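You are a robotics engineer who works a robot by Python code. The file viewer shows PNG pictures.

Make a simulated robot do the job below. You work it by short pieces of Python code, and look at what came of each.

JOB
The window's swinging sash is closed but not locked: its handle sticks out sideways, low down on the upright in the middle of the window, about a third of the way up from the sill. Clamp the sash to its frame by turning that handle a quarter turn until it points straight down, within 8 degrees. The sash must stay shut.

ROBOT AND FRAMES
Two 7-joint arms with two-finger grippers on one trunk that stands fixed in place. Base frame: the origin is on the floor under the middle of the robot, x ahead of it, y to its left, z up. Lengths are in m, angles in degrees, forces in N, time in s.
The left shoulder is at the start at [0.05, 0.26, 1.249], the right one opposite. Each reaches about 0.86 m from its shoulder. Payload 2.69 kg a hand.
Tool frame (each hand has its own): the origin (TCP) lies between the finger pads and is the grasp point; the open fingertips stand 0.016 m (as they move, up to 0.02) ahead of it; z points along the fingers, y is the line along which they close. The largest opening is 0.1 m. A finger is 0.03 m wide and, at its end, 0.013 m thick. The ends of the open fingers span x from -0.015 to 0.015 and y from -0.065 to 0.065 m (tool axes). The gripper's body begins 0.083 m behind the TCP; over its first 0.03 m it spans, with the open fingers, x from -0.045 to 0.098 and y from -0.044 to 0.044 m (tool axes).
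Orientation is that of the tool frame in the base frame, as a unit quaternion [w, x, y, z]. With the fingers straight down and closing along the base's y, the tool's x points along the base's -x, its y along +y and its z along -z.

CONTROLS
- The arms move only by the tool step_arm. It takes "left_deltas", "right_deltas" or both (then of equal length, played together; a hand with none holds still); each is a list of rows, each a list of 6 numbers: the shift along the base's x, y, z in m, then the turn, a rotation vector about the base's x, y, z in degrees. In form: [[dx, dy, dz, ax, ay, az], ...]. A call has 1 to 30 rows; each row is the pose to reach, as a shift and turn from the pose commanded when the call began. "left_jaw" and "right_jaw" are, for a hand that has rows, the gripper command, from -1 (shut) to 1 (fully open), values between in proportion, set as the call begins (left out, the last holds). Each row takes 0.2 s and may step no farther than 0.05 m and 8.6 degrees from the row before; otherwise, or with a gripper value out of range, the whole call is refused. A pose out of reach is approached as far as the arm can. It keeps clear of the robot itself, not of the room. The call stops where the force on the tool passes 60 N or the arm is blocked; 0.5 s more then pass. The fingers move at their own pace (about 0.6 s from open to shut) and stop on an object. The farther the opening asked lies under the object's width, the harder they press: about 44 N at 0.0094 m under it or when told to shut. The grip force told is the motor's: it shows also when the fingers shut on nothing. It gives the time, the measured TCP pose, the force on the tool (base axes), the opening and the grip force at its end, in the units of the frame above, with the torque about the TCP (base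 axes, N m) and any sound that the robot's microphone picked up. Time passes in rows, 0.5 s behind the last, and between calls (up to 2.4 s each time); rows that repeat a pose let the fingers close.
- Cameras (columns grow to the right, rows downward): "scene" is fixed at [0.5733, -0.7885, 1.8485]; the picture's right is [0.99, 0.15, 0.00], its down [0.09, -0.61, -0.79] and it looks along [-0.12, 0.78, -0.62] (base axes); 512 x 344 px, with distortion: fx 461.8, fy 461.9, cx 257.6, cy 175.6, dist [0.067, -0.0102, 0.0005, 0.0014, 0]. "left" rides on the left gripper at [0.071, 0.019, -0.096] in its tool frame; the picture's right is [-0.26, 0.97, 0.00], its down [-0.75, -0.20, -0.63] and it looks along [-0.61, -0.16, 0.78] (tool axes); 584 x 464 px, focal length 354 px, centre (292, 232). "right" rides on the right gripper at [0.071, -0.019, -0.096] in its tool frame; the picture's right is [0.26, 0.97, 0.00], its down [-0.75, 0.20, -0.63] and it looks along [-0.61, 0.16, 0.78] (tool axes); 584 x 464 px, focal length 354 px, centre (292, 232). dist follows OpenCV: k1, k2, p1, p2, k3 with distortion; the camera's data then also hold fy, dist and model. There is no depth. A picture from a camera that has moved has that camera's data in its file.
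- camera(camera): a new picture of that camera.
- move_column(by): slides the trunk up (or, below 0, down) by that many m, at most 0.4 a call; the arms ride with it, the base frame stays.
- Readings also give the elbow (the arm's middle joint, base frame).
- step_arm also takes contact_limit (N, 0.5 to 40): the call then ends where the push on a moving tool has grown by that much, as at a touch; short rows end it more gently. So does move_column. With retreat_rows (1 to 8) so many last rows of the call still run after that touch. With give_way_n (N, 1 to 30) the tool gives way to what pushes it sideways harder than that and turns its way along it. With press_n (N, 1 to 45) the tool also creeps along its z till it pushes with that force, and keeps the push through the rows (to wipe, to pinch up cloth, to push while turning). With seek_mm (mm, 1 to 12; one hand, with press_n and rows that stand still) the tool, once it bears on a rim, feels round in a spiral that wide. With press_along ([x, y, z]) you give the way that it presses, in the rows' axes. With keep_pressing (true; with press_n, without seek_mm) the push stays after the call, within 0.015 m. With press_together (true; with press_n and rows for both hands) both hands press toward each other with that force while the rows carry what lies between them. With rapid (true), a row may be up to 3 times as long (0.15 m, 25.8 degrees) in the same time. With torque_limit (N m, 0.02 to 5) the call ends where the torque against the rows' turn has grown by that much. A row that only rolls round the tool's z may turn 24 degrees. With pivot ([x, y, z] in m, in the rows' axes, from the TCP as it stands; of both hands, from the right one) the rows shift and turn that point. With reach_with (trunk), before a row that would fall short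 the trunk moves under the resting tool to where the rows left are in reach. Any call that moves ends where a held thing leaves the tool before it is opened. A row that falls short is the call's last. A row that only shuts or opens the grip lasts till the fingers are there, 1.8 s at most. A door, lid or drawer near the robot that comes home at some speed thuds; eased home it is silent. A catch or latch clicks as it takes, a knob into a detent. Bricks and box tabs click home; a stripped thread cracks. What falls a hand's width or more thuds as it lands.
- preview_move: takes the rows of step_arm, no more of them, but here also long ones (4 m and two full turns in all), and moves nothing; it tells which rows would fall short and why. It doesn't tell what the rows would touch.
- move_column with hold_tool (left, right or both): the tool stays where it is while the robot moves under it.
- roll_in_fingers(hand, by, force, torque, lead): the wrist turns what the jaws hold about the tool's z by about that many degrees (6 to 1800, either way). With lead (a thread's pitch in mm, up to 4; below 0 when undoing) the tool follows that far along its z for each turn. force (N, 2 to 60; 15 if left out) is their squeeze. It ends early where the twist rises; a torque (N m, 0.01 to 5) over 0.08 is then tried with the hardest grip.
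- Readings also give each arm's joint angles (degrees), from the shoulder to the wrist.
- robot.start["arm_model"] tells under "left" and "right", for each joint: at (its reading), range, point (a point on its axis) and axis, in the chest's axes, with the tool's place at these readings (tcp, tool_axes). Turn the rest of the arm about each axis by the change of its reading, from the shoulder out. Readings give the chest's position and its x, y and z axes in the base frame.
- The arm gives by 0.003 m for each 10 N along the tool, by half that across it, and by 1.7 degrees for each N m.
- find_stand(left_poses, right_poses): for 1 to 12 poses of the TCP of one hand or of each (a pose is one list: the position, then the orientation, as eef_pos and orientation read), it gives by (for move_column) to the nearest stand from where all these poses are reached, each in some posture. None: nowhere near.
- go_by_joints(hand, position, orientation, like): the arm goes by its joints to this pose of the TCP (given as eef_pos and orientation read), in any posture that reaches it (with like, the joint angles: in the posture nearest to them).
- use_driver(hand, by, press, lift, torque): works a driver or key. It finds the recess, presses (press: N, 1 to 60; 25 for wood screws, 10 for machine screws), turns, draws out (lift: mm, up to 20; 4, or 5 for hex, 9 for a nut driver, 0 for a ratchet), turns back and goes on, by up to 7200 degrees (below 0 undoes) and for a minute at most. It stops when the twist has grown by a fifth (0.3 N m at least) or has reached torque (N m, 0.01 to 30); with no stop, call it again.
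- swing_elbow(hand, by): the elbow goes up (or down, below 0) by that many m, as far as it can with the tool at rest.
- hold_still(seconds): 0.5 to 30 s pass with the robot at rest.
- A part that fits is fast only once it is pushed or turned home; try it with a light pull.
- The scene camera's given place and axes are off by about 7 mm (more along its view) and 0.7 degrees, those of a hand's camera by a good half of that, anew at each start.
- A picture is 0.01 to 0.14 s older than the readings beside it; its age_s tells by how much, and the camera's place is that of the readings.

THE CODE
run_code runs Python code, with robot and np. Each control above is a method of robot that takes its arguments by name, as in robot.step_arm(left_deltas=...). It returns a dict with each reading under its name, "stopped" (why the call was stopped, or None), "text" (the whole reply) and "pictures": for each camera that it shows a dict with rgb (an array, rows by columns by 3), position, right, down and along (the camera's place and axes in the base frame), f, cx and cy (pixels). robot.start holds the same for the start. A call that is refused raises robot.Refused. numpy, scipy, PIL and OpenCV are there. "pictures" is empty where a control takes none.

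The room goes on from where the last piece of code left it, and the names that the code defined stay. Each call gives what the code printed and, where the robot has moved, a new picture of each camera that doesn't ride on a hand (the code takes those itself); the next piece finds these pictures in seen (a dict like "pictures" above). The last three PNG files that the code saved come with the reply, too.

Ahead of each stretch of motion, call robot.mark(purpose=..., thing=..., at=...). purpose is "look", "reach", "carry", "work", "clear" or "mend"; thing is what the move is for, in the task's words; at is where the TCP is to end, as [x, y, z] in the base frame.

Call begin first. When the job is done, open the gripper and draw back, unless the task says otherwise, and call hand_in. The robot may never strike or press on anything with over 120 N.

Request:
begin()

```text
The code runs in /workdir/runs/start0.
time: 0.0
left_eef_pos: [0.377, 0.0153, 1.4861]
left_orientation: [0.001, 0.0, 1.0, 0.001]
left_wrist_force: [-0.9, -0.8, -0.1]
left_torque: [0.0, 0.03, 0.0]
left_opening: 0.0999
left_gripper_force: 0.1
left_joint angles: [152.7, 0.0, -109.4, 52.0, -28.6, 115.2, -124.8]
left_elbow: [0.2074, 0.2406, 1.5413]
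right_eef_pos: [0.3139, -0.383, 1.4863]
right_orientation: [0.0, 0.0, 1.0, 0.0]
right_wrist_force: [-0.3, 0.5, -1.1]
right_torque: [0.0, -0.01, -0.02]
right_opening: 0.0997
right_gripper_force: 0.0
right_joint angles: [160.4, -23.5, 107.7, 78.3, 28.6, 115.2, 121.1]
right_elbow: [0.1606, -0.1477, 1.5392]
trunk travel left (down, up): [-0.307, 0.015]
chest position: [-0.0003, -0.0003, 1.2482]
chest axes: [[1.0, -0.0004, 0.0], [0.0004, 1.0, 0.0], [0.0, 0.0, 1.0]]
at 0 s; pictures: scene
```

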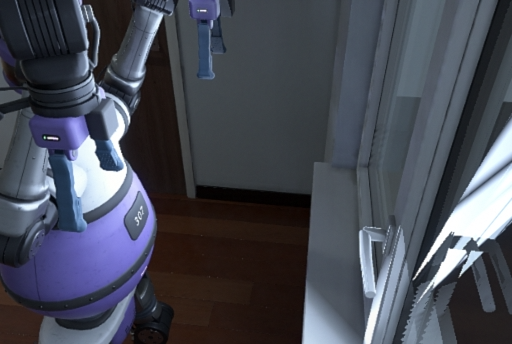

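```python
from PIL import Image
import json
print({k:v for k,v in robot.start.items() if k not in('pictures','text')})
def save(p,name,s=1):
    im=Image.fromarray(np.asarray(p['rgb']).astype(np.uint8))
    if s!=1: im=im.resize((int(im.width*s),int(im.height*s)),Image.LANCZOS)
    im.save(name)
P={}
for c in ['scene','left','right']:
    r=robot.camera(camera=c)
    p=r['pictures'][c];P[c]=p
    print(c,{k:v for k,v in p.items() if k!='rgb'})
    save(p,c+'0.png',2)
```

```text
{'stopped': None, 'time': 0.0, 'left_eef_pos': [0.377, 0.0153, 1.4861], 'left_orientation': [0.001, 0.0, 1.0, 0.001], 'left_wrist_force': [-0.9, -0.8, -0.1], 'left_torque': [0.0, 0.03, 0.0], 'left_opening': 0.0999, 'left_gripper_force': 0.1, 'left_joint angles': [152.7, 0.0, -109.4, 52.0, -28.6, 115.2, -124.8], 'left_elbow': [0.2074, 0.2406, 1.5413], 'right_eef_pos': [0.3139, -0.383, 1.4863], 'right_orientation': [0.0, 0.0, 1.0, 0.0], 'right_wrist_force': [-0.3, 0.5, -1.1], 'right_torque': [0.0, -0.01, -0.02], 'right_opening': 0.0997, 'right_gripper_force': 0.0, 'right_joint angles': [160.4, -23.5, 107.7, 78.3, 28.6, 115.2, 121.1], 'right_elbow': [0.1606, -0.1477, 1.5392], 'trunk travel left (down, up)': [-0.307, 0.015], 'chest position': [-0.0003, -0.0003, 1.2482], 'chest axes': [[1.0, -0.0004, 0.0], [0.0004, 1.0, 0.0], [0.0, 0.0, 1.0]], 'arm_model': {'left': {'at': [152.7, 0.04, -109.45, 52.04, -28.65, 115.16, -124.81], 'range': [[-66.0, 170.0], [-23.0, 147.0], [-147.0, 147.0], [2.0, 144.0], [-164.0, 164.0], [-115.0, 115.0], [-172.0, 172.0]], 'point': [[0.05, 0.1914, 0.0], [0.05, 0.26, 0.0], [0.0954, 0.2601, 0.088], [0.2073, 0.2414, 0.2902], [0.2637, 0.1769, 0.3498], [0.3759, 0.0152, 0.4426], [0.376, 0.0152, 0.3876]], 'axis': [[0.0, -1.0, 0.0], [-0.8886, 0.0, 0.4587], [-0.4587, -0.0007, -0.8886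], [0.8378, 0.3329, -0.4327], [-0.5157, 0.743, -0.4266], [0.8213, 0.5705, 0.0009], [-0.0017, 0.0008, 1.0]], 'slides': [False, False, False, False, False, False, False], 'tcp': [0.3762, 0.0151, 0.2376], 'tool_axes': [[-1.0, 0.0004, -0.0017], [0.0004, 1.0, -0.0008], [0.0017, -0.0008, -1.0]]}, 'right': {'at': [160.43, -23.48, 107.72, 78.32, 28.62, 115.16, 121.14], 'range': [[-66.0, 170.0], [-23.0, 147.0], [-147.0, 147.0], [2.0, 144.0], [-164.0, 164.0], [-115.0, 115.0], [-172.0, 172.0]], 'point': [[0.05, -0.1914, 0.0], [0.05, -0.26, 0.0], [0.0804, -0.2206, 0.0856], [0.1597, -0.146, 0.2903], [0.2119, -0.214, 0.3497], [0.3136, -0.3826, 0.4423], [0.3137, -0.3826, 0.3873]], 'axis': [[0.0, -1.0, 0.0], [0.9422, 0.0, -0.335], [0.3072, 0.3985, 0.8642], [0.8569, 0.2792, -0.4334], [0.4676, -0.7749, 0.4254], [0.8562, 0.5167, 0.0001], [0.0002, -0.0001, -1.0]], 'slides': [False, False, False, False, False, False, False], 'tcp': [0.3137, -0.3826, 0.2373], 'tool_axes': [[-1.0, 0.0005, -0.0002], [0.0005, 1.0, -0.0001], [0.0002, -0.0001, -1.0]]}}}
scene {'position': array([ 0.5733, -0.7885,  1.8485]), 'right': array([0.9884, 0.1521, 0.    ]), 'down': array([ 0.0939, -0.6104, -0.7865]), 'along': array([-0.1196,  0.7773, -0.6176]), 'f': 461.8, 'cx': 257.6, 'cy': 175.6, 'fy': 461.9, 'dist': array([ 0.067 , -0.0102,  0.0005,  0.0014,  0.    ]), 'model': 'radial', 'age_s': 0.097}
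left {'position': array([0.3054, 0.034 , 1.5833]), 'right': array([ 2.584e-01,  9.661e-01, -4.000e-04]), 'down': array([ 0.7494, -0.2002,  0.6311]), 'along': array([ 0.6095, -0.1634, -0.7757]), 'f': 354.4, 'cx': 292.0, 'cy': 232.0, 'age_s': 0.036}
right {'position': array([ 0.2418, -0.4024,  1.5815]), 'right': array([-0.2575,  0.9663, -0.0019]), 'down': array([0.7496, 0.201 , 0.6306]), 'along': array([ 0.6098,  0.1611, -0.776 ]), 'f': 354.4, 'cx': 292.0, 'cy': 232.0, 'age_s': 0.034}
at 0 s; pictures: scene0.png, left0.png, right0.png
```

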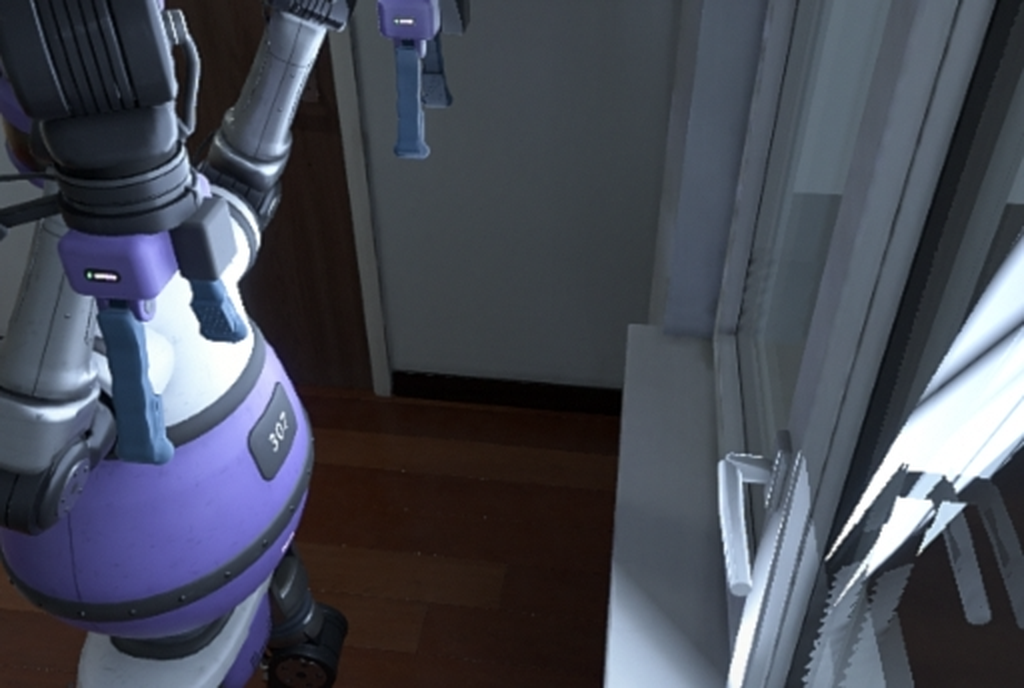

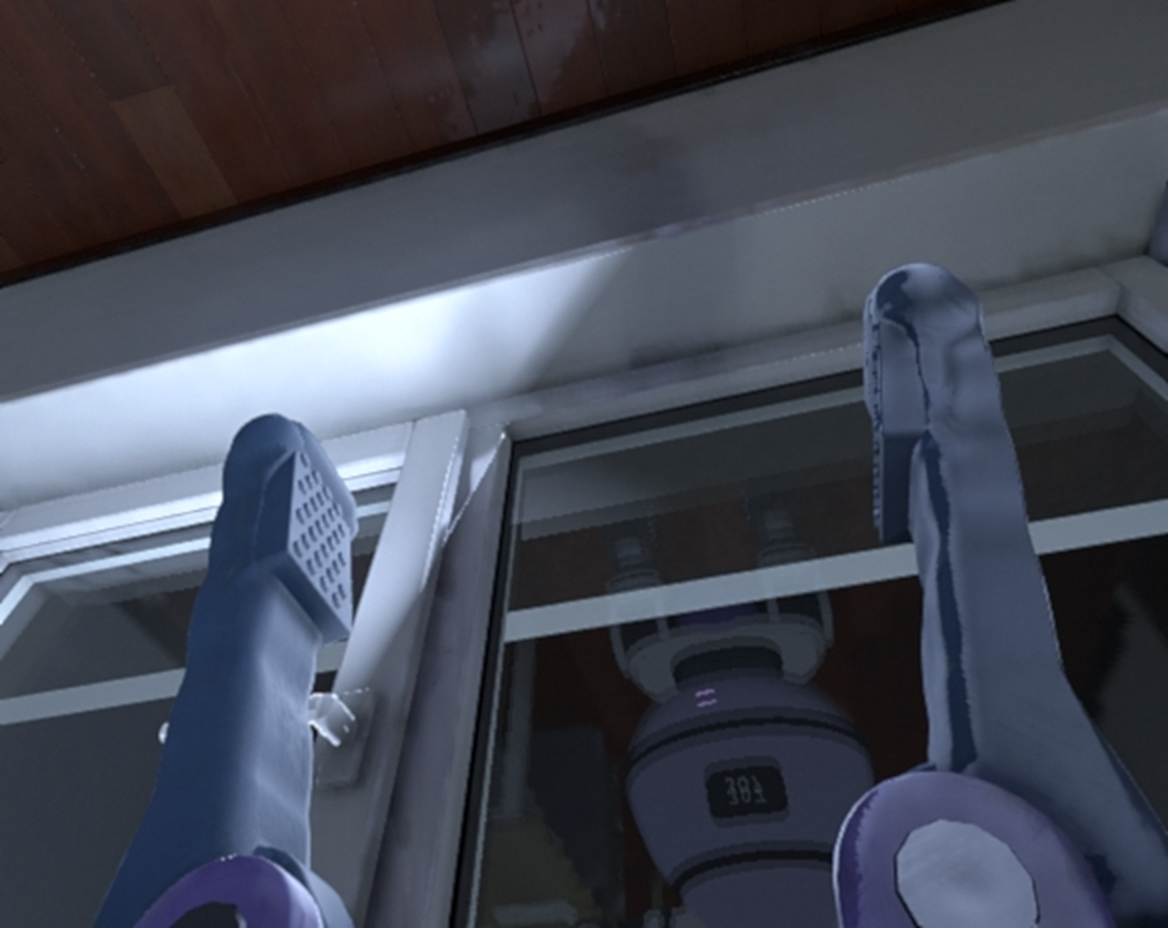

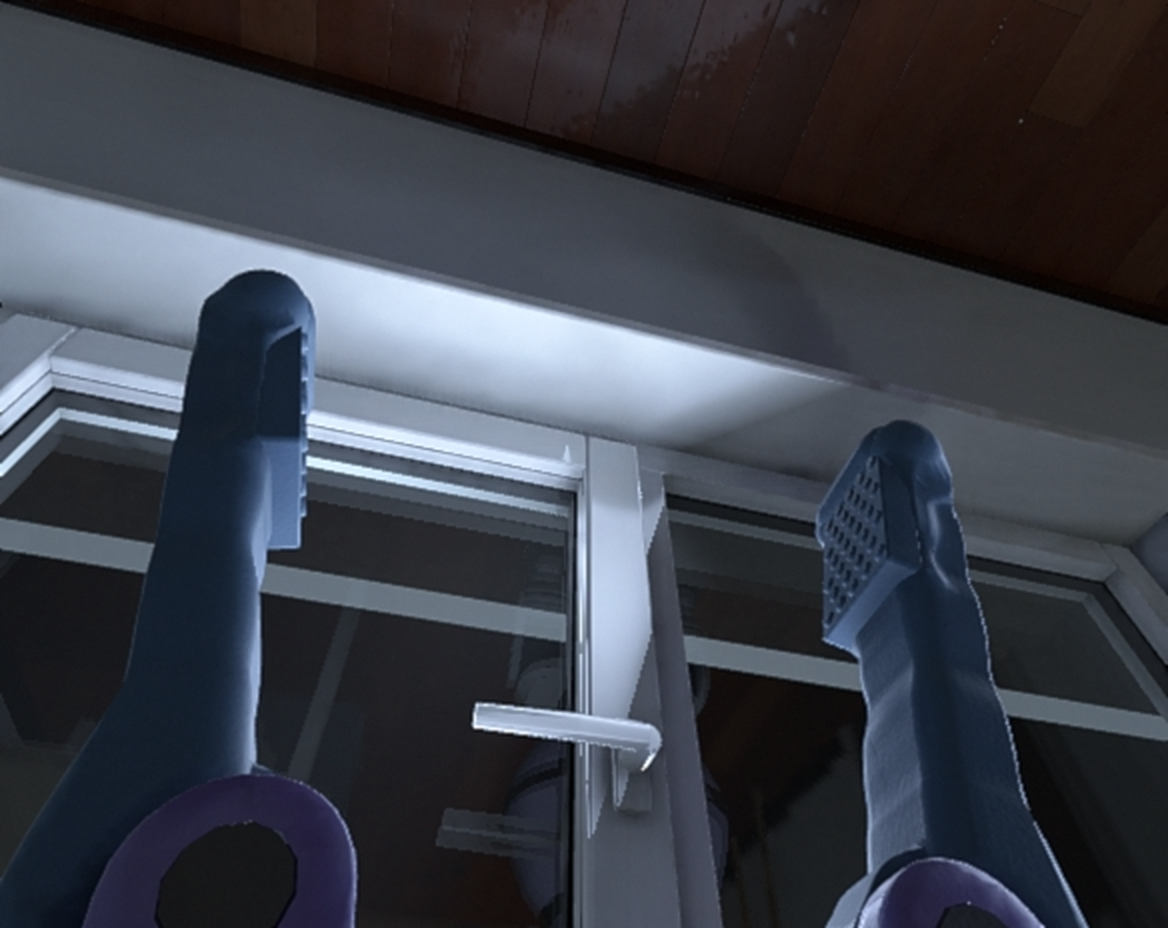

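```python
from PIL import ImageDraw
def crop(p,box,name,s=8,gam=1.0,grid=10):
    a=np.asarray(p['rgb']).astype(float)/255
    a=(a**gam*255).astype(np.uint8)
    im=Image.fromarray(a).crop(box).resize(((box[2]-box[0])*s,(box[3]-box[1])*s),Image.BICUBIC)
    d=ImageDraw.Draw(im)
    for x in range((box[0]//grid+1)*grid,box[2],grid):
        X=(x-box[0]+.5)*s; d.line([(X,0),(X,8)],fill='yellow'); d.text((X+2,8),str(x),fill='yellow')
    for y in range((box[1]//grid+1)*grid,box[3],grid):
        Y=(y-box[1]+.5)*s; d.line([(0,Y),(8,Y)],fill='yellow'); d.text((10,Y-4),str(y),fill='yellow')
    im.save(name)
crop(P['scene'],(335,200,435,315),'a.png',8)
crop(P['left'],(65,320,205,410),'b.png',8)
crop(P['right'],(220,330,350,425),'c.png',8)
```

```text
at 0 s; pictures: a.png, b.png, c.png
```

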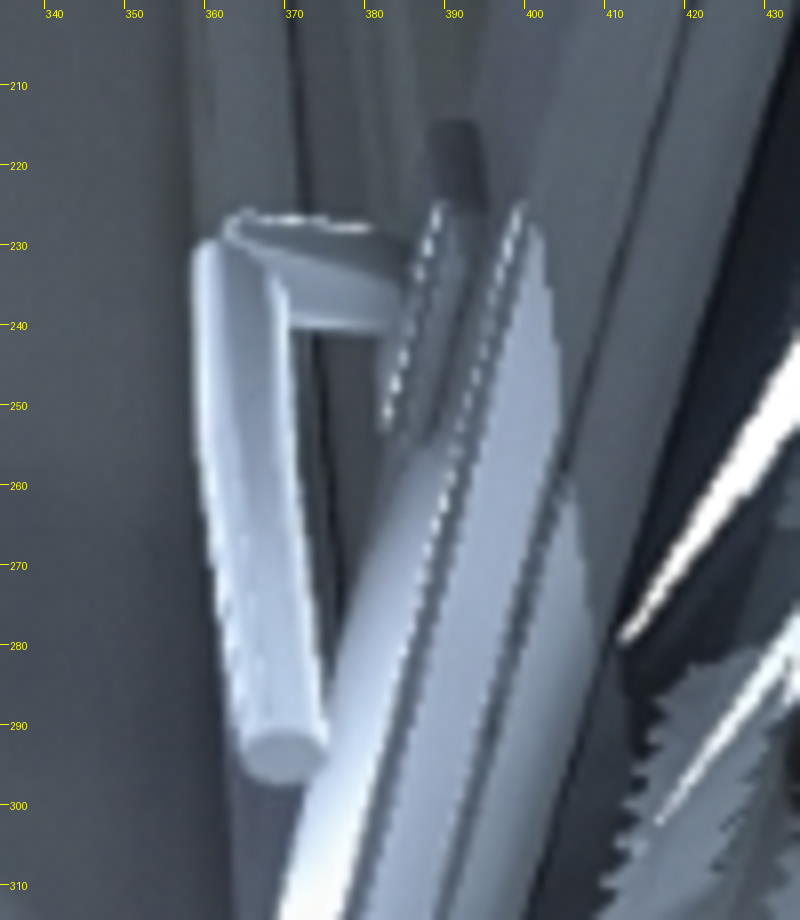

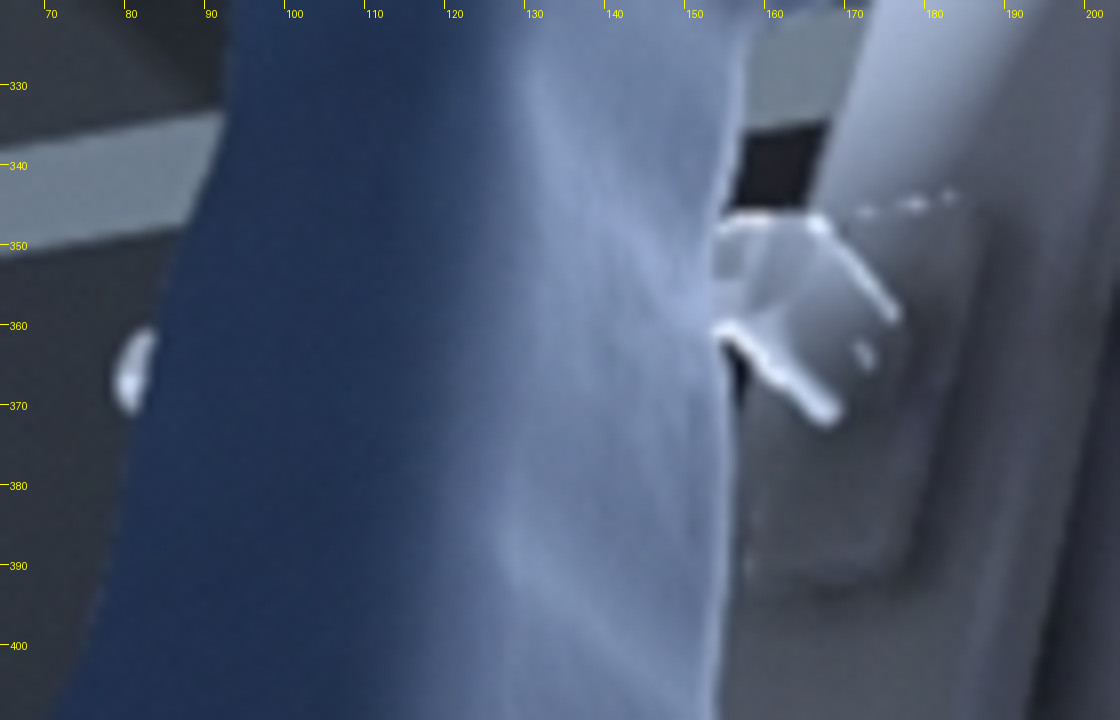

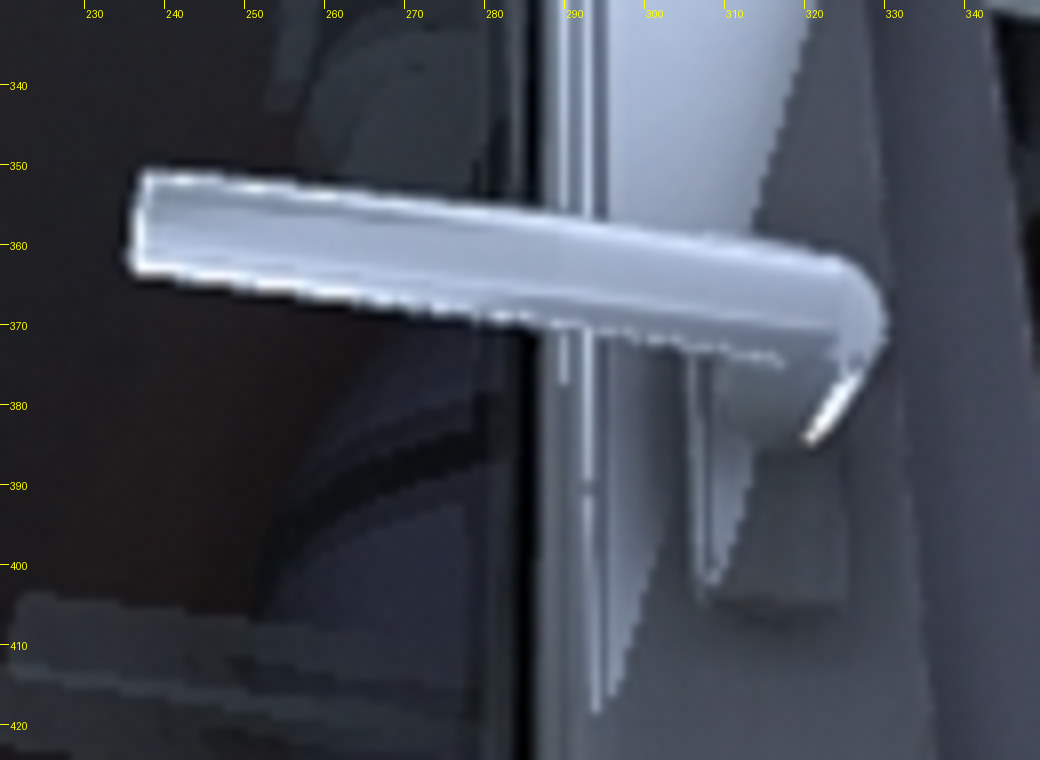

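```python
import cv2
from scipy.spatial.transform import Rotation as Rot
def ray(p,u,v):
    if 'dist' in p and p.get('dist') is not None:
        K=np.array([[p['f'],0,p['cx']],[0,p.get('fy',p['f']),p['cy']],[0,0,1]])
        x,y=cv2.undistortPoints(np.array([[[u,v]]],float),K,np.array(p['dist']))[0,0]
    else: x,y=(u-p['cx'])/p['f'],(v-p['cy'])/p['f']
    d=x*np.array(p['right'])+y*np.array(p['down'])+np.array(p['along'])
    return np.array(p['position']),d/np.linalg.norm(d)
def proj(p,X):
    d=np.array(X)-p['position'];x,y,z=d@p['right'],d@p['down'],d@p['along'];x/=z;y/=z
    if p.get('dist') is not None:
        k1,k2,p1,p2,k3=p['dist'];r2=x*x+y*y;f=1+k1*r2+k2*r2*r2
        x,y=x*f+2*p1*x*y+p2*(r2+2*x*x),y*f+p1*(r2+2*y*y)+2*p2*x*y
    return np.array([p['cx']+p['f']*x,p['cy']+p.get('fy',p['f'])*y])
def tri(obs):
    A=np.zeros((3,3));b=np.zeros(3);rs=[]
    for p,u,v in obs:
        o,d=ray(p,u,v);M=np.eye(3)-np.outer(d,d);A+=M;b+=M@o;rs.append((o,M))
    X=np.linalg.solve(A,b)
    return X,[round(float(np.linalg.norm(M@(X-o))),4) for o,M in rs]
np.set_printoptions(precision=4,suppress=True)
S,L,R=P['scene'],P['left'],P['right']
print('tip',tri([(S,369.7,294),(R,236.7,357.3),(L,82,366)]))
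print('tip',tri([(S,369.7,294),(R,236.7,357.3)]))
print('elbow',tri([(S,364,233),(R,322,368.5),(L,161,354)]))
print('rose top',tri([(S,391,219.5),(R,316,405),(L,167,392)]))
print('neck base',tri([(S,385,234),(R,315,379),(L,170,365)]))
print('sash bottom left corner',tri([(R,318,223),(L,233,205)]))
print('fixed glass corner',tri([(R,332.5,245),(L,256,220)]))
print('fixed glass corner far',tri([(R,552,291),(L,558,157.5)]))
# sill edge direction
def linedir(p,a,b):
    n=np.cross(ray(p,*a)[1],ray(p,*b)[1]);d=np.cross(n,[0,0,1]);d/=np.linalg.norm(d);return d*np.sign(d[1])
print(linedir(R,(0,88),(420,190)),linedir(L,(0,201),(310,127)),linedir(S,(314.5,163),(302,340)))
print(linedir(R,(30,1),(583,162)),linedir(L,(0,144),(500,2)))
```

```text
tip (array([ 0.6663, -0.3636,  1.3224]), [0.0017, 0.0024, 0.0019])
tip (array([ 0.6646, -0.3655,  1.3253]), [0.001, 0.001])
elbow (array([ 0.6645, -0.2448,  1.3222]), [0.0039, 0.0033, 0.0037])
rose top (array([ 0.6999, -0.244 ,  1.3561]), [0.0035, 0.0032, 0.0035])
neck base (array([ 0.6945, -0.2453,  1.3227]), [0.0021, 0.0031, 0.0022])
sash bottom left corner (array([ 0.7151, -0.214 ,  0.9235]), [0.0014, 0.0014])
fixed glass corner (array([ 0.7499, -0.1687,  0.9502]), [0.0011, 0.0011])
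fixed glass corner far (array([0.7647, 0.4634, 0.9372]), [0.0, 0.0])
[ 0.0005  1.     -0.    ] [ 0.0163  0.9999 -0.    ] [-0.0129  0.9999  0.    ]
[ 0.0092  1.     -0.    ] [ 0.0042  1.     -0.    ]
at 0 s; pictures: none, as the robot has not moved
```

```python
def q2R(q): return Rot.from_quat([q[1],q[2],q[3],q[0]])
def R2q(r):
    x,y,z,w=r.as_quat();return [float(w),float(x),float(y),float(z)]
RA=Rot.from_matrix(np.array([[0,1,0],[0,0,1],[1,0,0]]).T)
RB=Rot.from_matrix(np.array([[0,-1,0],[0,0,-1],[1,0,0]]).T)
p0=np.array(robot.start['right_eef_pos']);R0=q2R(robot.start['right_orientation'])
ax=np.array([0.665,-0.245,1.322]);rr=0.085
def row(p,Rm,p0=p0,R0=R0): return list(map(float,np.r_[np.array(p)-p0,(Rm*R0.inv()).as_rotvec(degrees=True)]))
for nm,RG in(('A',RA),('B',RB)):
    rows=[row([0.57,-0.33,1.322],RG),row([0.665,-0.33,1.322],RG)]
    for a in(30,60,90):
        T=Rot.from_euler('x',a,degrees=True)
        rows.append(row(ax+T.apply([0,-rr,0]),T*RG))
    rows.append(row(ax+T.apply([0,-rr,0])-[0.1,0,0],T*RG))
    try:
        r=robot.preview_move(right_deltas=rows);print(nm,r)
    except Exception as e: print(nm,e)
```

```text
A {'stopped': None, 'text': 'right hand would fall short: row 1, 2, 3, 4, 5, 6 (row 1: joint 2, 3 at its end (1 is at the shoulder); short by 0.013 m and 5.0 degrees; another posture of the arm reaches the last pose; with reach_with the robot looks for a place from which the rows are in reach)', 'right hand would fall short': 'row 1, 2, 3, 4, 5, 6 (row 1: joint 2, 3 at its end (1 is at the shoulder); short by 0.013 m and 5.0 degrees; another posture of the arm reaches the last pose; with reach_with the robot looks for a place from which the rows are in reach)', 'pictures': {}}
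B {'stopped': None, 'text': 'right hand would fall short: row 1, 2, 3, 4, 5, 6 (row 1: joint 1, 2 at its end (1 is at the shoulder); short by 0.289 m and 113.0 degrees; another posture of the arm reaches the last pose; with reach_with the robot looks for a place from which the rows are in reach)', 'right hand would fall short': 'row 1, 2, 3, 4, 5, 6 (row 1: joint 1, 2 at its end (1 is at the shoulder); short by 0.289 m and 113.0 degrees; another posture of the arm reaches the last pose; with reach_with the robot looks for a place from which the rows are in reach)', 'pictures': {}}
at 0 s; pictures: scene
```

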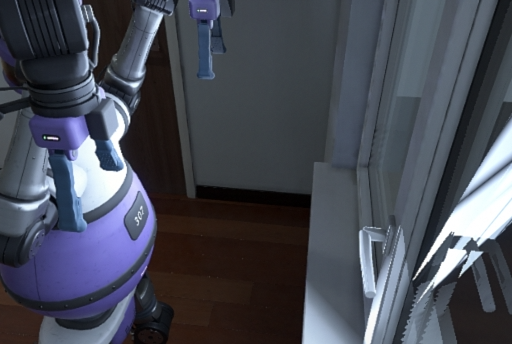

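```python
from scipy.optimize import least_squares
AM=robot.start['arm_model'];chest=np.array(robot.start['chest position'])
def fk(q,h='right',chest=chest,full=False):
    m=AM[h];Rm=np.eye(3);t=np.zeros(3);pts=[]
    for i in range(7):
        a=np.array(m['axis'][i]);a=a/np.linalg.norm(a);p=np.array(m['point'][i])
        pts.append(Rm@p+t+chest)
        Ri=Rot.from_rotvec(a*np.radians(q[i]-m['at'][i])).as_matrix()
        t=t+Rm@(p-Ri@p);Rm=Rm@Ri
    pos=Rm@np.array(m['tcp'])+t+chest;Rt=Rot.from_matrix(Rm@np.array(m['tool_axes']).T)
    return (pos,Rt,np.array(pts)) if full else (pos,Rt)
def ik(p,Rt,q0,h='right',w=1e-4,chest=chest):
    rg=np.array(AM[h]['range'])
    def f(q):
        a,b=fk(q,h,chest);return np.r_[(a-p)*10,(b*Rt.inv()).as_rotvec()*2,w*(q-q0)]
    s=least_squares(f,np.clip(q0,rg[:,0]+.1,rg[:,1]-.1),bounds=(rg[:,0],rg[:,1]))
    return s.x,np.linalg.norm(s.fun[:6])
qs=np.array(robot.start['right_joint angles']);rg=np.array(AM['right']['range'])
rng=np.random.default_rng(0)
sol={}
for nm,RG in(('A',RA),('B',RB)):
    out=[]
    for k in range(40):
        q0=qs if k==0 else rng.uniform(rg[:,0],rg[:,1])
        q,e=ik(np.array([0.57,-0.33,1.322]),RG,q0)
        if e<1e-2: out.append(q)
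    out.sort(key=lambda q:np.abs(q-qs).max());sol[nm]=out
    print(nm)
    for q in out: print(q.round(0),'elbow',fk(q,full=True)[2][3].round(2),'margin',np.minimum(q-rg[:,0],rg[:,1]-q).min().round(0),'maxd',np.abs(q-qs).max().round(0))
```

```text
A
[ 68.  69. -51. 126.  19. -57. 156.] elbow [ 0.18 -0.56  1.21] margin 16.0 maxd 172.0
[ 65.  69. -47. 126.  19. -58. 155.] elbow [ 0.18 -0.56  1.2 ] margin 17.0 maxd 173.0
[ 48.  57. -24. 126.  20. -62. 139.] elbow [ 0.2  -0.53  1.14] margin 18.0 maxd 177.0
[ 88.  73. -73. 126.  17. -55. 165.] elbow [ 0.17 -0.57  1.25] margin 7.0 maxd 181.0
[ 94.  73. -80. 126.  17. -54. 167.] elbow [ 0.16 -0.57  1.26] margin 5.0 maxd 187.0
[  46.   55.  -21.  126. -160.   63.  -43.] elbow [ 0.2  -0.53  1.13] margin 4.0 maxd 189.0
[ 39.  24.   1. 126.  16. -74. 103.] elbow [ 0.26 -0.39  1.03] margin 18.0 maxd 189.0
[  51.   61.  -29.  126. -160.   61.  -36.] elbow [ 0.19 -0.54  1.16] margin 4.0 maxd 189.0
[  61.   67.  -42.  126. -161.   58.  -28.] elbow [ 0.18 -0.56  1.19] margin 3.0 maxd 190.0
[  39.   32.   -3.  126. -162.   71.  -68.] elbow [ 0.24 -0.43  1.04] margin 2.0 maxd 191.0
[  92.   73.  -78.  126. -163.   54.  -14.] elbow [ 0.16 -0.57  1.26] margin 1.0 maxd 191.0
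[  96.   73.  -82.  126. -163.   54.  -13.] elbow [ 0.16 -0.57  1.26] margin 1.0 maxd 192.0
[  39.   21.    2.  126. -164.   74.  -79.] elbow [ 0.26 -0.38  1.02] margin 0.0 maxd 200.0
[  39.   21.    2.  126. -164.   74.  -79.] elbow [ 0.26 -0.38  1.02] margin 0.0 maxd 200.0
[  39.   21.    2.  126. -164.   74.  -79.] elbow [ 0.26 -0.38  1.02] margin 0.0 maxd 200.0
[  39.   21.    3.  126. -164.   74.  -79.] elbow [ 0.26 -0.38  1.02] margin 0.0 maxd 200.0
[109.  73. -96. 126.  16. -53. 172.] elbow [ 0.16 -0.57  1.28] margin 0.0 maxd 204.0
[ -66.  107.   78.  126. -164.   53.   -6.] elbow [ 0.16 -0.57  1.29] margin 0.0 maxd 226.0
[ -66.  107.   78.  126. -164.   53.   -6.] elbow [ 0.16 -0.57  1.29] margin 0.0 maxd 226.0
[ -66.  107.   78.  126. -164.   53.   -6.] elbow [ 0.16 -0.57  1.29] margin 0.0 maxd 226.0
[ -13.  147.    4.  126.   -5.  -47. -120.] elbow [ 0.13 -0.44  1.51] margin 0.0 maxd 241.0
[ -18.  129.   17.  126.    4.  -47. -145.] elbow [ 0.13 -0.51  1.45] margin 18.0 maxd 267.0
B
[ 81.  72. -66. 126.  18. -56. -18.] elbow [ 0.17 -0.57  1.24] margin 18.0 maxd 173.0
[-13. 147.   4. 126.  -5. -47.  60.] elbow [ 0.13 -0.44  1.51] margin 0.0 maxd 174.0
[ 53.  62. -32. 126.  20. -60. -34.] elbow [ 0.19 -0.55  1.17] margin 18.0 maxd 175.0
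[ 47.  55. -22. 126.  20. -63. -43.] elbow [ 0.2  -0.53  1.13] margin 18.0 maxd 178.0
[ 45.  54. -20. 126.  20. -64. -45.] elbow [ 0.21 -0.52  1.12] margin 18.0 maxd 179.0
[ 41.  43. -11. 126.  19. -67. -56.] elbow [ 0.22 -0.48  1.08] margin 18.0 maxd 183.0
[-22. 122.  25. 126.   8. -48.  24.] elbow [ 0.14 -0.54  1.41] margin 18.0 maxd 183.0
[  40.   40.   -8.  126. -161.   68.  120.] elbow [ 0.23 -0.47  1.07] margin 3.0 maxd 190.0
[  68.   69.  -50.  126. -161.   57.  156.] elbow [ 0.18 -0.56  1.21] margin 3.0 maxd 190.0
[  92.   73.  -78.  126. -163.   54.  166.] elbow [ 0.16 -0.57  1.26] margin 1.0 maxd 191.0
[  39.   24.    1.  126. -164.   74.  103.] elbow [ 0.26 -0.39  1.03] margin 0.0 maxd 192.0
[  39.   22.    2.  126. -164.   74.  101.] elbow [ 0.26 -0.38  1.02] margin 0.0 maxd 193.0
[  39.   21.    2.  126. -164.   74.  101.] elbow [ 0.26 -0.38  1.02] margin 0.0 maxd 193.0
[-37. 112.  45. 126.  12. -50.   8.] elbow [ 0.14 -0.56  1.35] margin 18.0 maxd 198.0
[-38. 112.  46. 126.  12. -50.   7.] elbow [ 0.14 -0.56  1.35] margin 18.0 maxd 198.0
[106.  74. -93. 126.  16. -53.  -9.] elbow [ 0.16 -0.57  1.28] margin 18.0 maxd 201.0
[ 39.  19.   4. 126.  16. -75. -81.] elbow [ 0.26 -0.37  1.02] margin 18.0 maxd 202.0
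[110.  73. -97. 126.  16. -53.  -8.] elbow [ 0.16 -0.57  1.28] margin 18.0 maxd 205.0
[-47. 109.  56. 126.  14. -51.   2.] elbow [ 0.15 -0.57  1.33] margin 18.0 maxd 207.0
[ 127.   72. -117.  126.   14.  -52.   -1.] elbow [ 0.15 -0.57  1.31] margin 18.0 maxd 225.0
[ 142.   68. -134.  126.   12.  -50.    7.] elbow [ 0.14 -0.56  1.35] margin 13.0 maxd 242.0
[ 152.   63. -147.  126.   10.  -49.   16.] elbow [ 0.14 -0.55  1.38] margin 0.0 maxd 255.0
[ 152.   63. -147.  126.   10.  -49.   16.] elbow [ 0.14 -0.55  1.38] margin 0.0 maxd 255.0
at 0 s; pictures: none, as the robot has not moved
```

```python
def sweep(qa,qb,n=11):
    for s in np.linspace(0,1,n):
        p,Rt,pts=fk(qa+(qb-qa)*s,full=True)
        print(round(s,1),'tcp',p.round(3),'z',Rt.as_matrix()[:,2].round(2),'elb',pts[3].round(2),'wr',pts[5].round(2))
for q0 in ([41,43,-11,126,19,-67,-56],[39,19,4,126,16,-75,-81],[81,72,-66,126,18,-56,-18]):
    q,e=ik(np.array([0.57,-0.33,1.322]),RB,np.array(q0,float));print(q.round(0),e);sweep(qs,q)
# elbow-up posture with lowered trunk
for dz in(0,-0.1,-0.16,-0.25):
    ch=chest+[0,0,dz];q=qs.copy();print('dz',dz)
    for s in np.linspace(0,1,21)[1:]:
        Rm=Rot.from_rotvec((RA*R0.inv()).as_rotvec()*s)*R0
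        q,e=ik((p0+[0,0,dz])*(1-s)+s*np.array([0.6,-0.33,1.322]),Rm,q,chest=ch)
        if round(s*20)%5==0: print(q.round(0),round(e,3))
    for a in(0,30,60,90):
        T=Rot.from_euler('x',a,degrees=True)
        q,e=ik(ax+T.apply([0,-rr,0]),T*RA,q,chest=ch);print(' ',a,q.round(0),round(e,3))
```

```text
[ 41.  43. -11. 126.  19. -67. -56.] 3.4160602913656696e-07
0.0 tcp [ 0.313 -0.383  1.486] z [-0. -0. -1.] elb [ 0.16 -0.15  1.54] wr [ 0.31 -0.38  1.69]
0.1 tcp [ 0.311 -0.508  1.429] z [-0.06 -0.2  -0.98] elb [ 0.22 -0.18  1.52] wr [ 0.32 -0.47  1.63]
0.2 tcp [ 0.258 -0.615  1.396] z [-0.25 -0.42 -0.87] elb [ 0.27 -0.22  1.49] wr [ 0.31 -0.53  1.57]
0.3 tcp [ 0.178 -0.687  1.409] z [-0.51 -0.6  -0.62] elb [ 0.32 -0.26  1.44] wr [ 0.28 -0.56  1.54]
0.4 tcp [ 0.108 -0.71   1.473] z [-0.71 -0.67 -0.21] elb [ 0.35 -0.3   1.38] wr [ 0.25 -0.57  1.52]
0.5 tcp [ 0.087 -0.683  1.57 ] z [-0.74 -0.61  0.28] elb [ 0.36 -0.33  1.32] wr [ 0.24 -0.56  1.51]
0.6 tcp [ 0.138 -0.616  1.661] z [-0.51 -0.45  0.73] elb [ 0.36 -0.37  1.26] wr [ 0.24 -0.52  1.51]
0.7 tcp [ 0.254 -0.526  1.698] z [-0.08 -0.24  0.97] elb [ 0.35 -0.4   1.2 ] wr [ 0.27 -0.48  1.5 ]
0.8 tcp [ 0.399 -0.436  1.651] z [ 0.44 -0.06  0.9 ] elb [ 0.31 -0.43  1.15] wr [ 0.31 -0.42  1.47]
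0.9 tcp [ 0.519 -0.366  1.515] z [0.85 0.04 0.53] elb [ 0.27 -0.46  1.11] wr [ 0.35 -0.37  1.41]
1.0 tcp [ 0.57  -0.33   1.322] z [ 1. -0.  0.] elb [ 0.22 -0.48  1.08] wr [ 0.36 -0.33  1.32]
[ 39.  19.   4. 126.  15. -75. -81.] 3.0203295590599347e-07
0.0 tcp [ 0.313 -0.383  1.486] z [-0. -0. -1.] elb [ 0.16 -0.15  1.54] wr [ 0.31 -0.38  1.69]
0.1 tcp [ 0.322 -0.495  1.433] z [-0.07 -0.24 -0.97] elb [ 0.22 -0.17  1.52] wr [ 0.34 -0.45  1.63]
0.2 tcp [ 0.291 -0.595  1.405] z [-0.23 -0.49 -0.84] elb [ 0.27 -0.19  1.48] wr [ 0.34 -0.49  1.58]
0.3 tcp [ 0.24  -0.667  1.417] z [-0.43 -0.7  -0.57] elb [ 0.32 -0.22  1.44] wr [ 0.33 -0.52  1.53]
0.4 tcp [ 0.199 -0.7    1.469] z [-0.56 -0.81 -0.17] elb [ 0.35 -0.24  1.38] wr [ 0.31 -0.53  1.5 ]
0.5 tcp [ 0.195 -0.691  1.544] z [-0.54 -0.79  0.28] elb [ 0.37 -0.26  1.32] wr [ 0.31 -0.53  1.49]
0.6 tcp [ 0.242 -0.643  1.611] z [-0.31 -0.67  0.68] elb [ 0.38 -0.29  1.25] wr [ 0.31 -0.51  1.47]
0.7 tcp [ 0.334 -0.567  1.635] z [ 0.08 -0.47  0.88] elb [ 0.37 -0.31  1.18] wr [ 0.32 -0.47  1.46]
0.8 tcp [ 0.444 -0.479  1.593] z [ 0.52 -0.26  0.81] elb [ 0.35 -0.33  1.12] wr [ 0.34 -0.43  1.43]
0.9 tcp [ 0.534 -0.396  1.482] z [ 0.87 -0.08  0.49] elb [ 0.31 -0.35  1.07] wr [ 0.36 -0.38  1.38]
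1.0 tcp [ 0.57  -0.33   1.322] z [1. 0. 0.] elb [ 0.26 -0.37  1.02] wr [ 0.36 -0.33  1.32]
[ 81.  72. -66. 126.  18. -56. -18.] 2.7828044505786707e-07
0.0 tcp [ 0.313 -0.383  1.486] z [-0. -0. -1.] elb [ 0.16 -0.15  1.54] wr [ 0.31 -0.38  1.69]
0.1 tcp [ 0.264 -0.529  1.452] z [ 0.   -0.18 -0.98] elb [ 0.2  -0.2   1.54] wr [ 0.26 -0.49  1.65]
0.2 tcp [ 0.153 -0.633  1.434] z [-0.2  -0.38 -0.91] elb [ 0.24 -0.25  1.52] wr [ 0.19 -0.56  1.62]
0.3 tcp [ 0.012 -0.668  1.461] z [-0.53 -0.47 -0.7 ] elb [ 0.27 -0.31  1.49] wr [ 0.12 -0.57  1.6 ]
0.4 tcp [-0.102 -0.624  1.541] z [-0.86 -0.39 -0.33] elb [ 0.29 -0.36  1.46] wr [ 0.07 -0.54  1.61]
0.5 tcp [-0.134 -0.519  1.656] z [-0.98 -0.15  0.15] elb [ 0.3  -0.4   1.42] wr [ 0.07 -0.49  1.62]
0.6 tcp [-0.054 -0.39   1.757] z [-0.78  0.15  0.61] elb [ 0.29 -0.45  1.37] wr [ 0.11 -0.42  1.63]
0.7 tcp [ 0.122 -0.284  1.79 ] z [-0.29  0.39  0.88] elb [ 0.28 -0.48  1.33] wr [ 0.18 -0.36  1.61]
0.8 tcp [ 0.334 -0.234  1.718] z [0.32 0.45 0.83] elb [ 0.25 -0.52  1.29] wr [ 0.27 -0.33  1.55]
0.9 tcp [ 0.505 -0.254  1.547] z [0.82 0.31 0.49] elb [ 0.22 -0.55  1.26] wr [ 0.34 -0.32  1.45]
1.0 tcp [ 0.57  -0.33   1.322] z [ 1. -0. -0.] elb [ 0.17 -0.57  1.24] wr [ 0.36 -0.33  1.32]
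dz 0
[158. -23. 108.  88.  54. 107. 141.] 0.0
[161. -23. 119. 104.  76.  87. 153.] 0.0
[160. -23. 133. 118. 110.  67. 149.] 0.0
[149. -23. 147. 119. 159.  62. 137.] 0.074
  0 [142. -22. 147. 106. 163.  53. 137.] 0.0
  30 [138. -23. 147. 107. 164.  57. 167.] 0.098
  60 [131. -19. 147. 107. 164.  71. 172.] 0.865
  90 [126. -17. 147. 106. 164.  85. 172.] 1.907
dz -0.1
[159. -21. 109.  83.  53. 110. 144.] 0.0
[159. -23. 113.  96.  77.  94. 159.] 0.0
[165. -23. 131. 109. 100.  66. 163.] 0.0
[161. -23. 147. 113. 145.  47. 147.] 0.029
  0 [153. -20. 147.  99. 148.  41. 148.] 0.0
  30 [148. -23. 147. 103. 157.  47. 172.] 0.039
  60 [142. -21. 147. 106. 164.  62. 172.] 0.938
  90 [137. -19. 147. 106. 164.  76. 172.] 1.998
dz -0.16
[161. -19. 110.  79.  52. 111. 147.] 0.0
[160. -21. 112.  90.  76.  96. 163.] 0.0
[166. -23. 128. 102.  95.  68. 171.] 0.0
[166. -23. 146. 106. 135.  41. 158.] 0.0
  0 [156. -19. 146.  93. 136.  35. 159.] 0.0
  30 [152. -23. 147. 100. 155.  42. 172.] 0.173
  60 [147. -22. 147. 103. 164.  55. 172.] 0.996
  90 [143. -19. 147. 104. 164.  68. 172.] 2.057
dz -0.25
[163. -17. 112.  74.  51. 112. 151.] 0.0
[163. -18. 114.  80.  73.  97. 171.] 0.0
[170. -19. 131.  94.  92.  66. 172.] 0.228
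[170. -19. 147.  94. 118.  33. 172.] 0.078
  0 [160. -15. 147.  82. 121.  29. 172.] 0.113
  30 [157. -21. 147.  92. 153.  34. 172.] 0.387
  60 [153. -23. 147.  95. 164.  42. 172.] 1.086
  90 [150. -21. 147.  97. 164.  54. 172.] 2.137
at 0 s; pictures: none, as the robot has not moved
```

```python
from scipy.optimize import minimize
m=AM['right'];AX=np.array(m['axis']);AX/=np.linalg.norm(AX,axis=1)[:,None];PT=np.array(m['point']);AT=np.array(m['at'])
KK=[np.array([[0,-a[2],a[1]],[a[2],0,-a[0]],[-a[1],a[0],0]]) for a in AX]
def fkb(Q):
    n=len(Q);Rm=np.tile(np.eye(3),(n,1,1));t=np.zeros((n,3));pts=[]
    for i in range(7):
        th=np.radians(Q[:,i]-AT[i])[:,None,None]
        Ri=np.eye(3)+np.sin(th)*KK[i]+(1-np.cos(th))*(KK[i]@KK[i])
        pts.append(Rm@PT[i]+t+chest)
        t=t+np.einsum('nij,nj->ni',Rm,PT[i]-Ri@PT[i]);Rm=Rm@Ri
    return Rm@np.array(m['tcp'])+t+chest,Rm@np.array(m['tool_axes']).T,np.array(pts)
def leg(qa,qb,n=15):
    p,Rm,pts=fkb(qa+np.linspace(0,1,n)[:,None]*(qb-qa))
    Lp=np.linalg.norm(np.diff(p,axis=0),axis=1).sum()
    Lr=np.arccos(np.clip((np.einsum('nij,nij->n',Rm[1:],Rm[:-1])-1)/2,-1,1)).sum()
    d=p[-1]-p[0];s=np.clip((p-p[0])@d/(d@d+1e-9),0,1);dev=np.linalg.norm(p-p[0]-s[:,None]*d,axis=1).max()
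    sink=min(p[0,2],p[-1,2])-p[:,2].min()
    return Lp,Lr,dev,sink,p[:,0].max()
pre=np.array([0.57,-0.33,1.322])
# family of end postures
fam=[];q=np.array([41,43,-11,126,19,-67,-56.])
for q2 in np.arange(43,-24,-6):
    def f(x):
        a,b=fk(x);return np.r_[(a-pre)*10,(b*RB.inv()).as_rotvec()*2,(x[1]-q2)*.01]
    q=least_squares(f,q).x;fam.append(q);print(q.round(0),np.round(leg(qs,q),3),fk(q,full=True)[2][3].round(2))
for qe in (fam[2],fam[4],fam[7]):
    def cost(x):
        a=leg(qs,x);b=leg(x,qe)
        return a[0]+b[0]+0.12*(a[1]+b[1])+0.0005*(np.linalg.norm(x-qs)+np.linalg.norm(qe-x))+5*max(0,max(a[4],b[4])-0.58)+5*max(0,a[3]-.03)+5*max(0,b[3]-.03)
    best=None
    for k in range(6):
        s=minimize(cost,np.clip((qs+qe)/2+rng.normal(0,25,7),rg[:,0]+4,rg[:,1]-4),bounds=[(a+3,b-3) for a,b in rg],method='L-BFGS-B',options=dict(eps=1e-3))
        if best is None or s.fun<best.fun: best=s
    x=best.x;print('end',qe.round(0),'mid',x.round(0),np.round(leg(qs,x),3),np.round(leg(x,qe),3))
    sweep(qs,x,6);sweep(x,qe,6)
```

```text
[ 41.  43. -10. 126.  19. -67. -57.] [1.425 5.731 0.39  0.    0.57 ] [ 0.22 -0.48  1.08]
[ 40.  37.  -6. 126.  19. -69. -63.] [1.362 5.798 0.378 0.    0.57 ] [ 0.24 -0.46  1.06]
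[ 39.  31.  -3. 126.  18. -71. -69.] [1.301 5.865 0.365 0.    0.57 ] [ 0.24 -0.43  1.04]
[ 39.  25.   1. 126.  17. -73. -75.] [1.241 5.93  0.353 0.    0.57 ] [ 0.25 -0.4   1.03]
[ 40.  19.   4. 126.  15. -75. -82.] [1.182 5.995 0.341 0.    0.57 ] [ 0.26 -0.37  1.02]
[ 40.  13.   7. 126.  14. -77. -88.] [1.125 6.058 0.328 0.    0.57 ] [ 0.27 -0.34  1.02]
[ 41.   7.  10. 126.  12. -78. -94.] [1.07  6.119 0.316 0.    0.57 ] [ 0.28 -0.3   1.01]
[  42.    1.   13.  126.   11.  -79. -100.] [1.016 6.179 0.304 0.    0.57 ] [ 0.29 -0.27  1.02]
[  44.   -5.   17.  126.    9.  -80. -107.] [0.964 6.237 0.292 0.    0.57 ] [ 0.29 -0.24  1.02]
[  46.  -11.   20.  126.    7.  -81. -113.] [0.913 6.295 0.28  0.    0.57 ] [ 0.3  -0.2   1.04]
[  48.  -17.   25.  126.    4.  -82. -120.] [0.865 6.351 0.268 0.    0.57 ] [ 0.3  -0.17  1.05]
[  52.  -23.   29.  126.    2.  -82. -127.] [0.819 6.408 0.257 0.    0.57 ] [ 0.3  -0.14  1.07]
end [ 39.  31.  -3. 126.  18. -71. -69.] mid [ 33. -20.  22. 100.  -4.  70.  -9.] [0.371 3.046 0.148 0.    0.416] [0.319 2.392 0.116 0.    0.58 ]
0.0 tcp [ 0.313 -0.383  1.486] z [-0. -0. -1.] elb [ 0.16 -0.15  1.54] wr [ 0.31 -0.38  1.69]
0.2 tcp [ 0.319 -0.459  1.408] z [-0.39 -0.2  -0.9 ] elb [ 0.27 -0.15  1.47] wr [ 0.4  -0.42  1.59]
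0.4 tcp [ 0.301 -0.498  1.379] z [-0.75 -0.37 -0.56] elb [ 0.34 -0.15  1.36] wr [ 0.45 -0.42  1.49]
0.6 tcp [ 0.307 -0.491  1.385] z [-0.89 -0.45 -0.03] elb [ 0.36 -0.16  1.23] wr [ 0.49 -0.4   1.39]
0.8 tcp [ 0.354 -0.439  1.381] z [-0.74 -0.44  0.5 ] elb [ 0.33 -0.16  1.1 ] wr [ 0.51 -0.35  1.28]
1.0 tcp [ 0.416 -0.35   1.33 ] z [-0.35 -0.34  0.87] elb [ 0.24 -0.15  1.  ] wr [ 0.49 -0.28  1.15]
0.0 tcp [ 0.416 -0.35   1.33 ] z [-0.35 -0.34  0.87] elb [ 0.24 -0.15  1.  ] wr [ 0.49 -0.28  1.15]
0.2 tcp [ 0.466 -0.376  1.393] z [-0.02 -0.31  0.95] elb [ 0.25 -0.21  0.99] wr [ 0.47 -0.31  1.2 ]
0.4 tcp [ 0.516 -0.371  1.431] z [ 0.33 -0.19  0.92] elb [ 0.26 -0.27  0.99] wr [ 0.45 -0.33  1.24]
0.6 tcp [ 0.557 -0.348  1.431] z [ 0.66 -0.05  0.75] elb [ 0.26 -0.32  1.  ] wr [ 0.42 -0.34  1.28]
0.8 tcp [ 0.579 -0.328  1.391] z [0.91 0.04 0.42] elb [ 0.26 -0.38  1.02] wr [ 0.39 -0.34  1.3 ]
1.0 tcp [ 0.57  -0.33   1.322] z [ 1. -0.  0.] elb [ 0.24 -0.43  1.04] wr [ 0.36 -0.33  1.32]
end [ 40.  19.   4. 126.  15. -75. -82.] mid [ 31. -20.  23. 103.  -2.  66. -15.] [0.373 3.142 0.152 0.    0.408] [0.301 2.353 0.103 0.    0.58 ]
0.0 tcp [ 0.313 -0.383  1.486] z [-0. -0. -1.] elb [ 0.16 -0.15  1.54] wr [ 0.31 -0.38  1.69]
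0.2 tcp [ 0.32  -0.461  1.403] z [-0.39 -0.2  -0.9 ] elb [ 0.27 -0.15  1.47] wr [ 0.4  -0.42  1.59]
0.4 tcp [ 0.299 -0.503  1.37 ] z [-0.74 -0.37 -0.56] elb [ 0.34 -0.15  1.35] wr [ 0.45 -0.43  1.48]
0.6 tcp [ 0.301 -0.5    1.376] z [-0.89 -0.46 -0.03] elb [ 0.36 -0.16  1.22] wr [ 0.48 -0.4   1.38]
0.8 tcp [ 0.346 -0.452  1.375] z [-0.73 -0.46  0.51] elb [ 0.32 -0.16  1.09] wr [ 0.49 -0.36  1.27]
1.0 tcp [ 0.408 -0.367  1.328] z [-0.31 -0.38  0.87] elb [ 0.23 -0.15  0.99] wr [ 0.47 -0.29  1.15]
0.0 tcp [ 0.408 -0.367  1.328] z [-0.31 -0.38  0.87] elb [ 0.23 -0.15  0.99] wr [ 0.47 -0.29  1.15]
0.2 tcp [ 0.464 -0.39   1.383] z [ 0.03 -0.37  0.93] elb [ 0.24 -0.2   0.99] wr [ 0.46 -0.31  1.19]
0.4 tcp [ 0.517 -0.386  1.415] z [ 0.38 -0.28  0.88] elb [ 0.25 -0.24  0.99] wr [ 0.44 -0.33  1.23]
0.6 tcp [ 0.559 -0.364  1.414] z [ 0.7  -0.14  0.7 ] elb [ 0.26 -0.28  0.99] wr [ 0.42 -0.33  1.27]
0.8 tcp [ 0.579 -0.34   1.381] z [ 0.92 -0.03  0.4 ] elb [ 0.26 -0.33  1.01] wr [ 0.39 -0.33  1.3 ]
1.0 tcp [ 0.57  -0.33   1.322] z [ 1. -0.  0.] elb [ 0.26 -0.37  1.02] wr [ 0.36 -0.33  1.32]
end [  42.    1.   13.  126.   11.  -79. -100.] mid [ 34. -20.  25. 105.   3.  65. -20.] [0.351 3.121 0.143 0.    0.392] [0.31  2.472 0.102 0.    0.58 ]
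0.0 tcp [ 0.313 -0.383  1.486] z [-0. -0. -1.] elb [ 0.16 -0.15  1.54] wr [ 0.31 -0.38  1.69]
0.2 tcp [ 0.322 -0.461  1.401] z [-0.37 -0.2  -0.91] elb [ 0.27 -0.15  1.47] wr [ 0.4  -0.42  1.59]
0.4 tcp [ 0.301 -0.506  1.363] z [-0.71 -0.37 -0.6 ] elb [ 0.34 -0.15  1.36] wr [ 0.45 -0.43  1.49]
0.6 tcp [ 0.297 -0.51   1.366] z [-0.87 -0.48 -0.11] elb [ 0.36 -0.16  1.23] wr [ 0.47 -0.41  1.39]
0.8 tcp [ 0.333 -0.471  1.369] z [-0.75 -0.51  0.42] elb [ 0.33 -0.16  1.1 ] wr [ 0.49 -0.37  1.28]
1.0 tcp [ 0.392 -0.397  1.334] z [-0.38 -0.45  0.81] elb [ 0.24 -0.16  1.  ] wr [ 0.47 -0.3   1.17]
0.0 tcp [ 0.392 -0.397  1.334] z [-0.38 -0.45  0.81] elb [ 0.24 -0.16  1.  ] wr [ 0.47 -0.3   1.17]
0.2 tcp [ 0.453 -0.416  1.385] z [-0.   -0.48  0.88] elb [ 0.25 -0.18  1.  ] wr [ 0.45 -0.32  1.21]
0.4 tcp [ 0.513 -0.411  1.41 ] z [ 0.38 -0.41  0.83] elb [ 0.26 -0.2   1.  ] wr [ 0.44 -0.33  1.24]
0.6 tcp [ 0.558 -0.388  1.406] z [ 0.7  -0.27  0.66] elb [ 0.27 -0.22  1.01] wr [ 0.41 -0.33  1.27]
0.8 tcp [ 0.579 -0.357  1.374] z [ 0.92 -0.12  0.37] elb [ 0.28 -0.25  1.01] wr [ 0.39 -0.33  1.3 ]
1.0 tcp [ 0.57  -0.33   1.322] z [ 1. -0. -0.] elb [ 0.29 -0.27  1.02] wr [ 0.36 -0.33  1.32]
at 0 s; pictures: none, as the robot has not moved
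```

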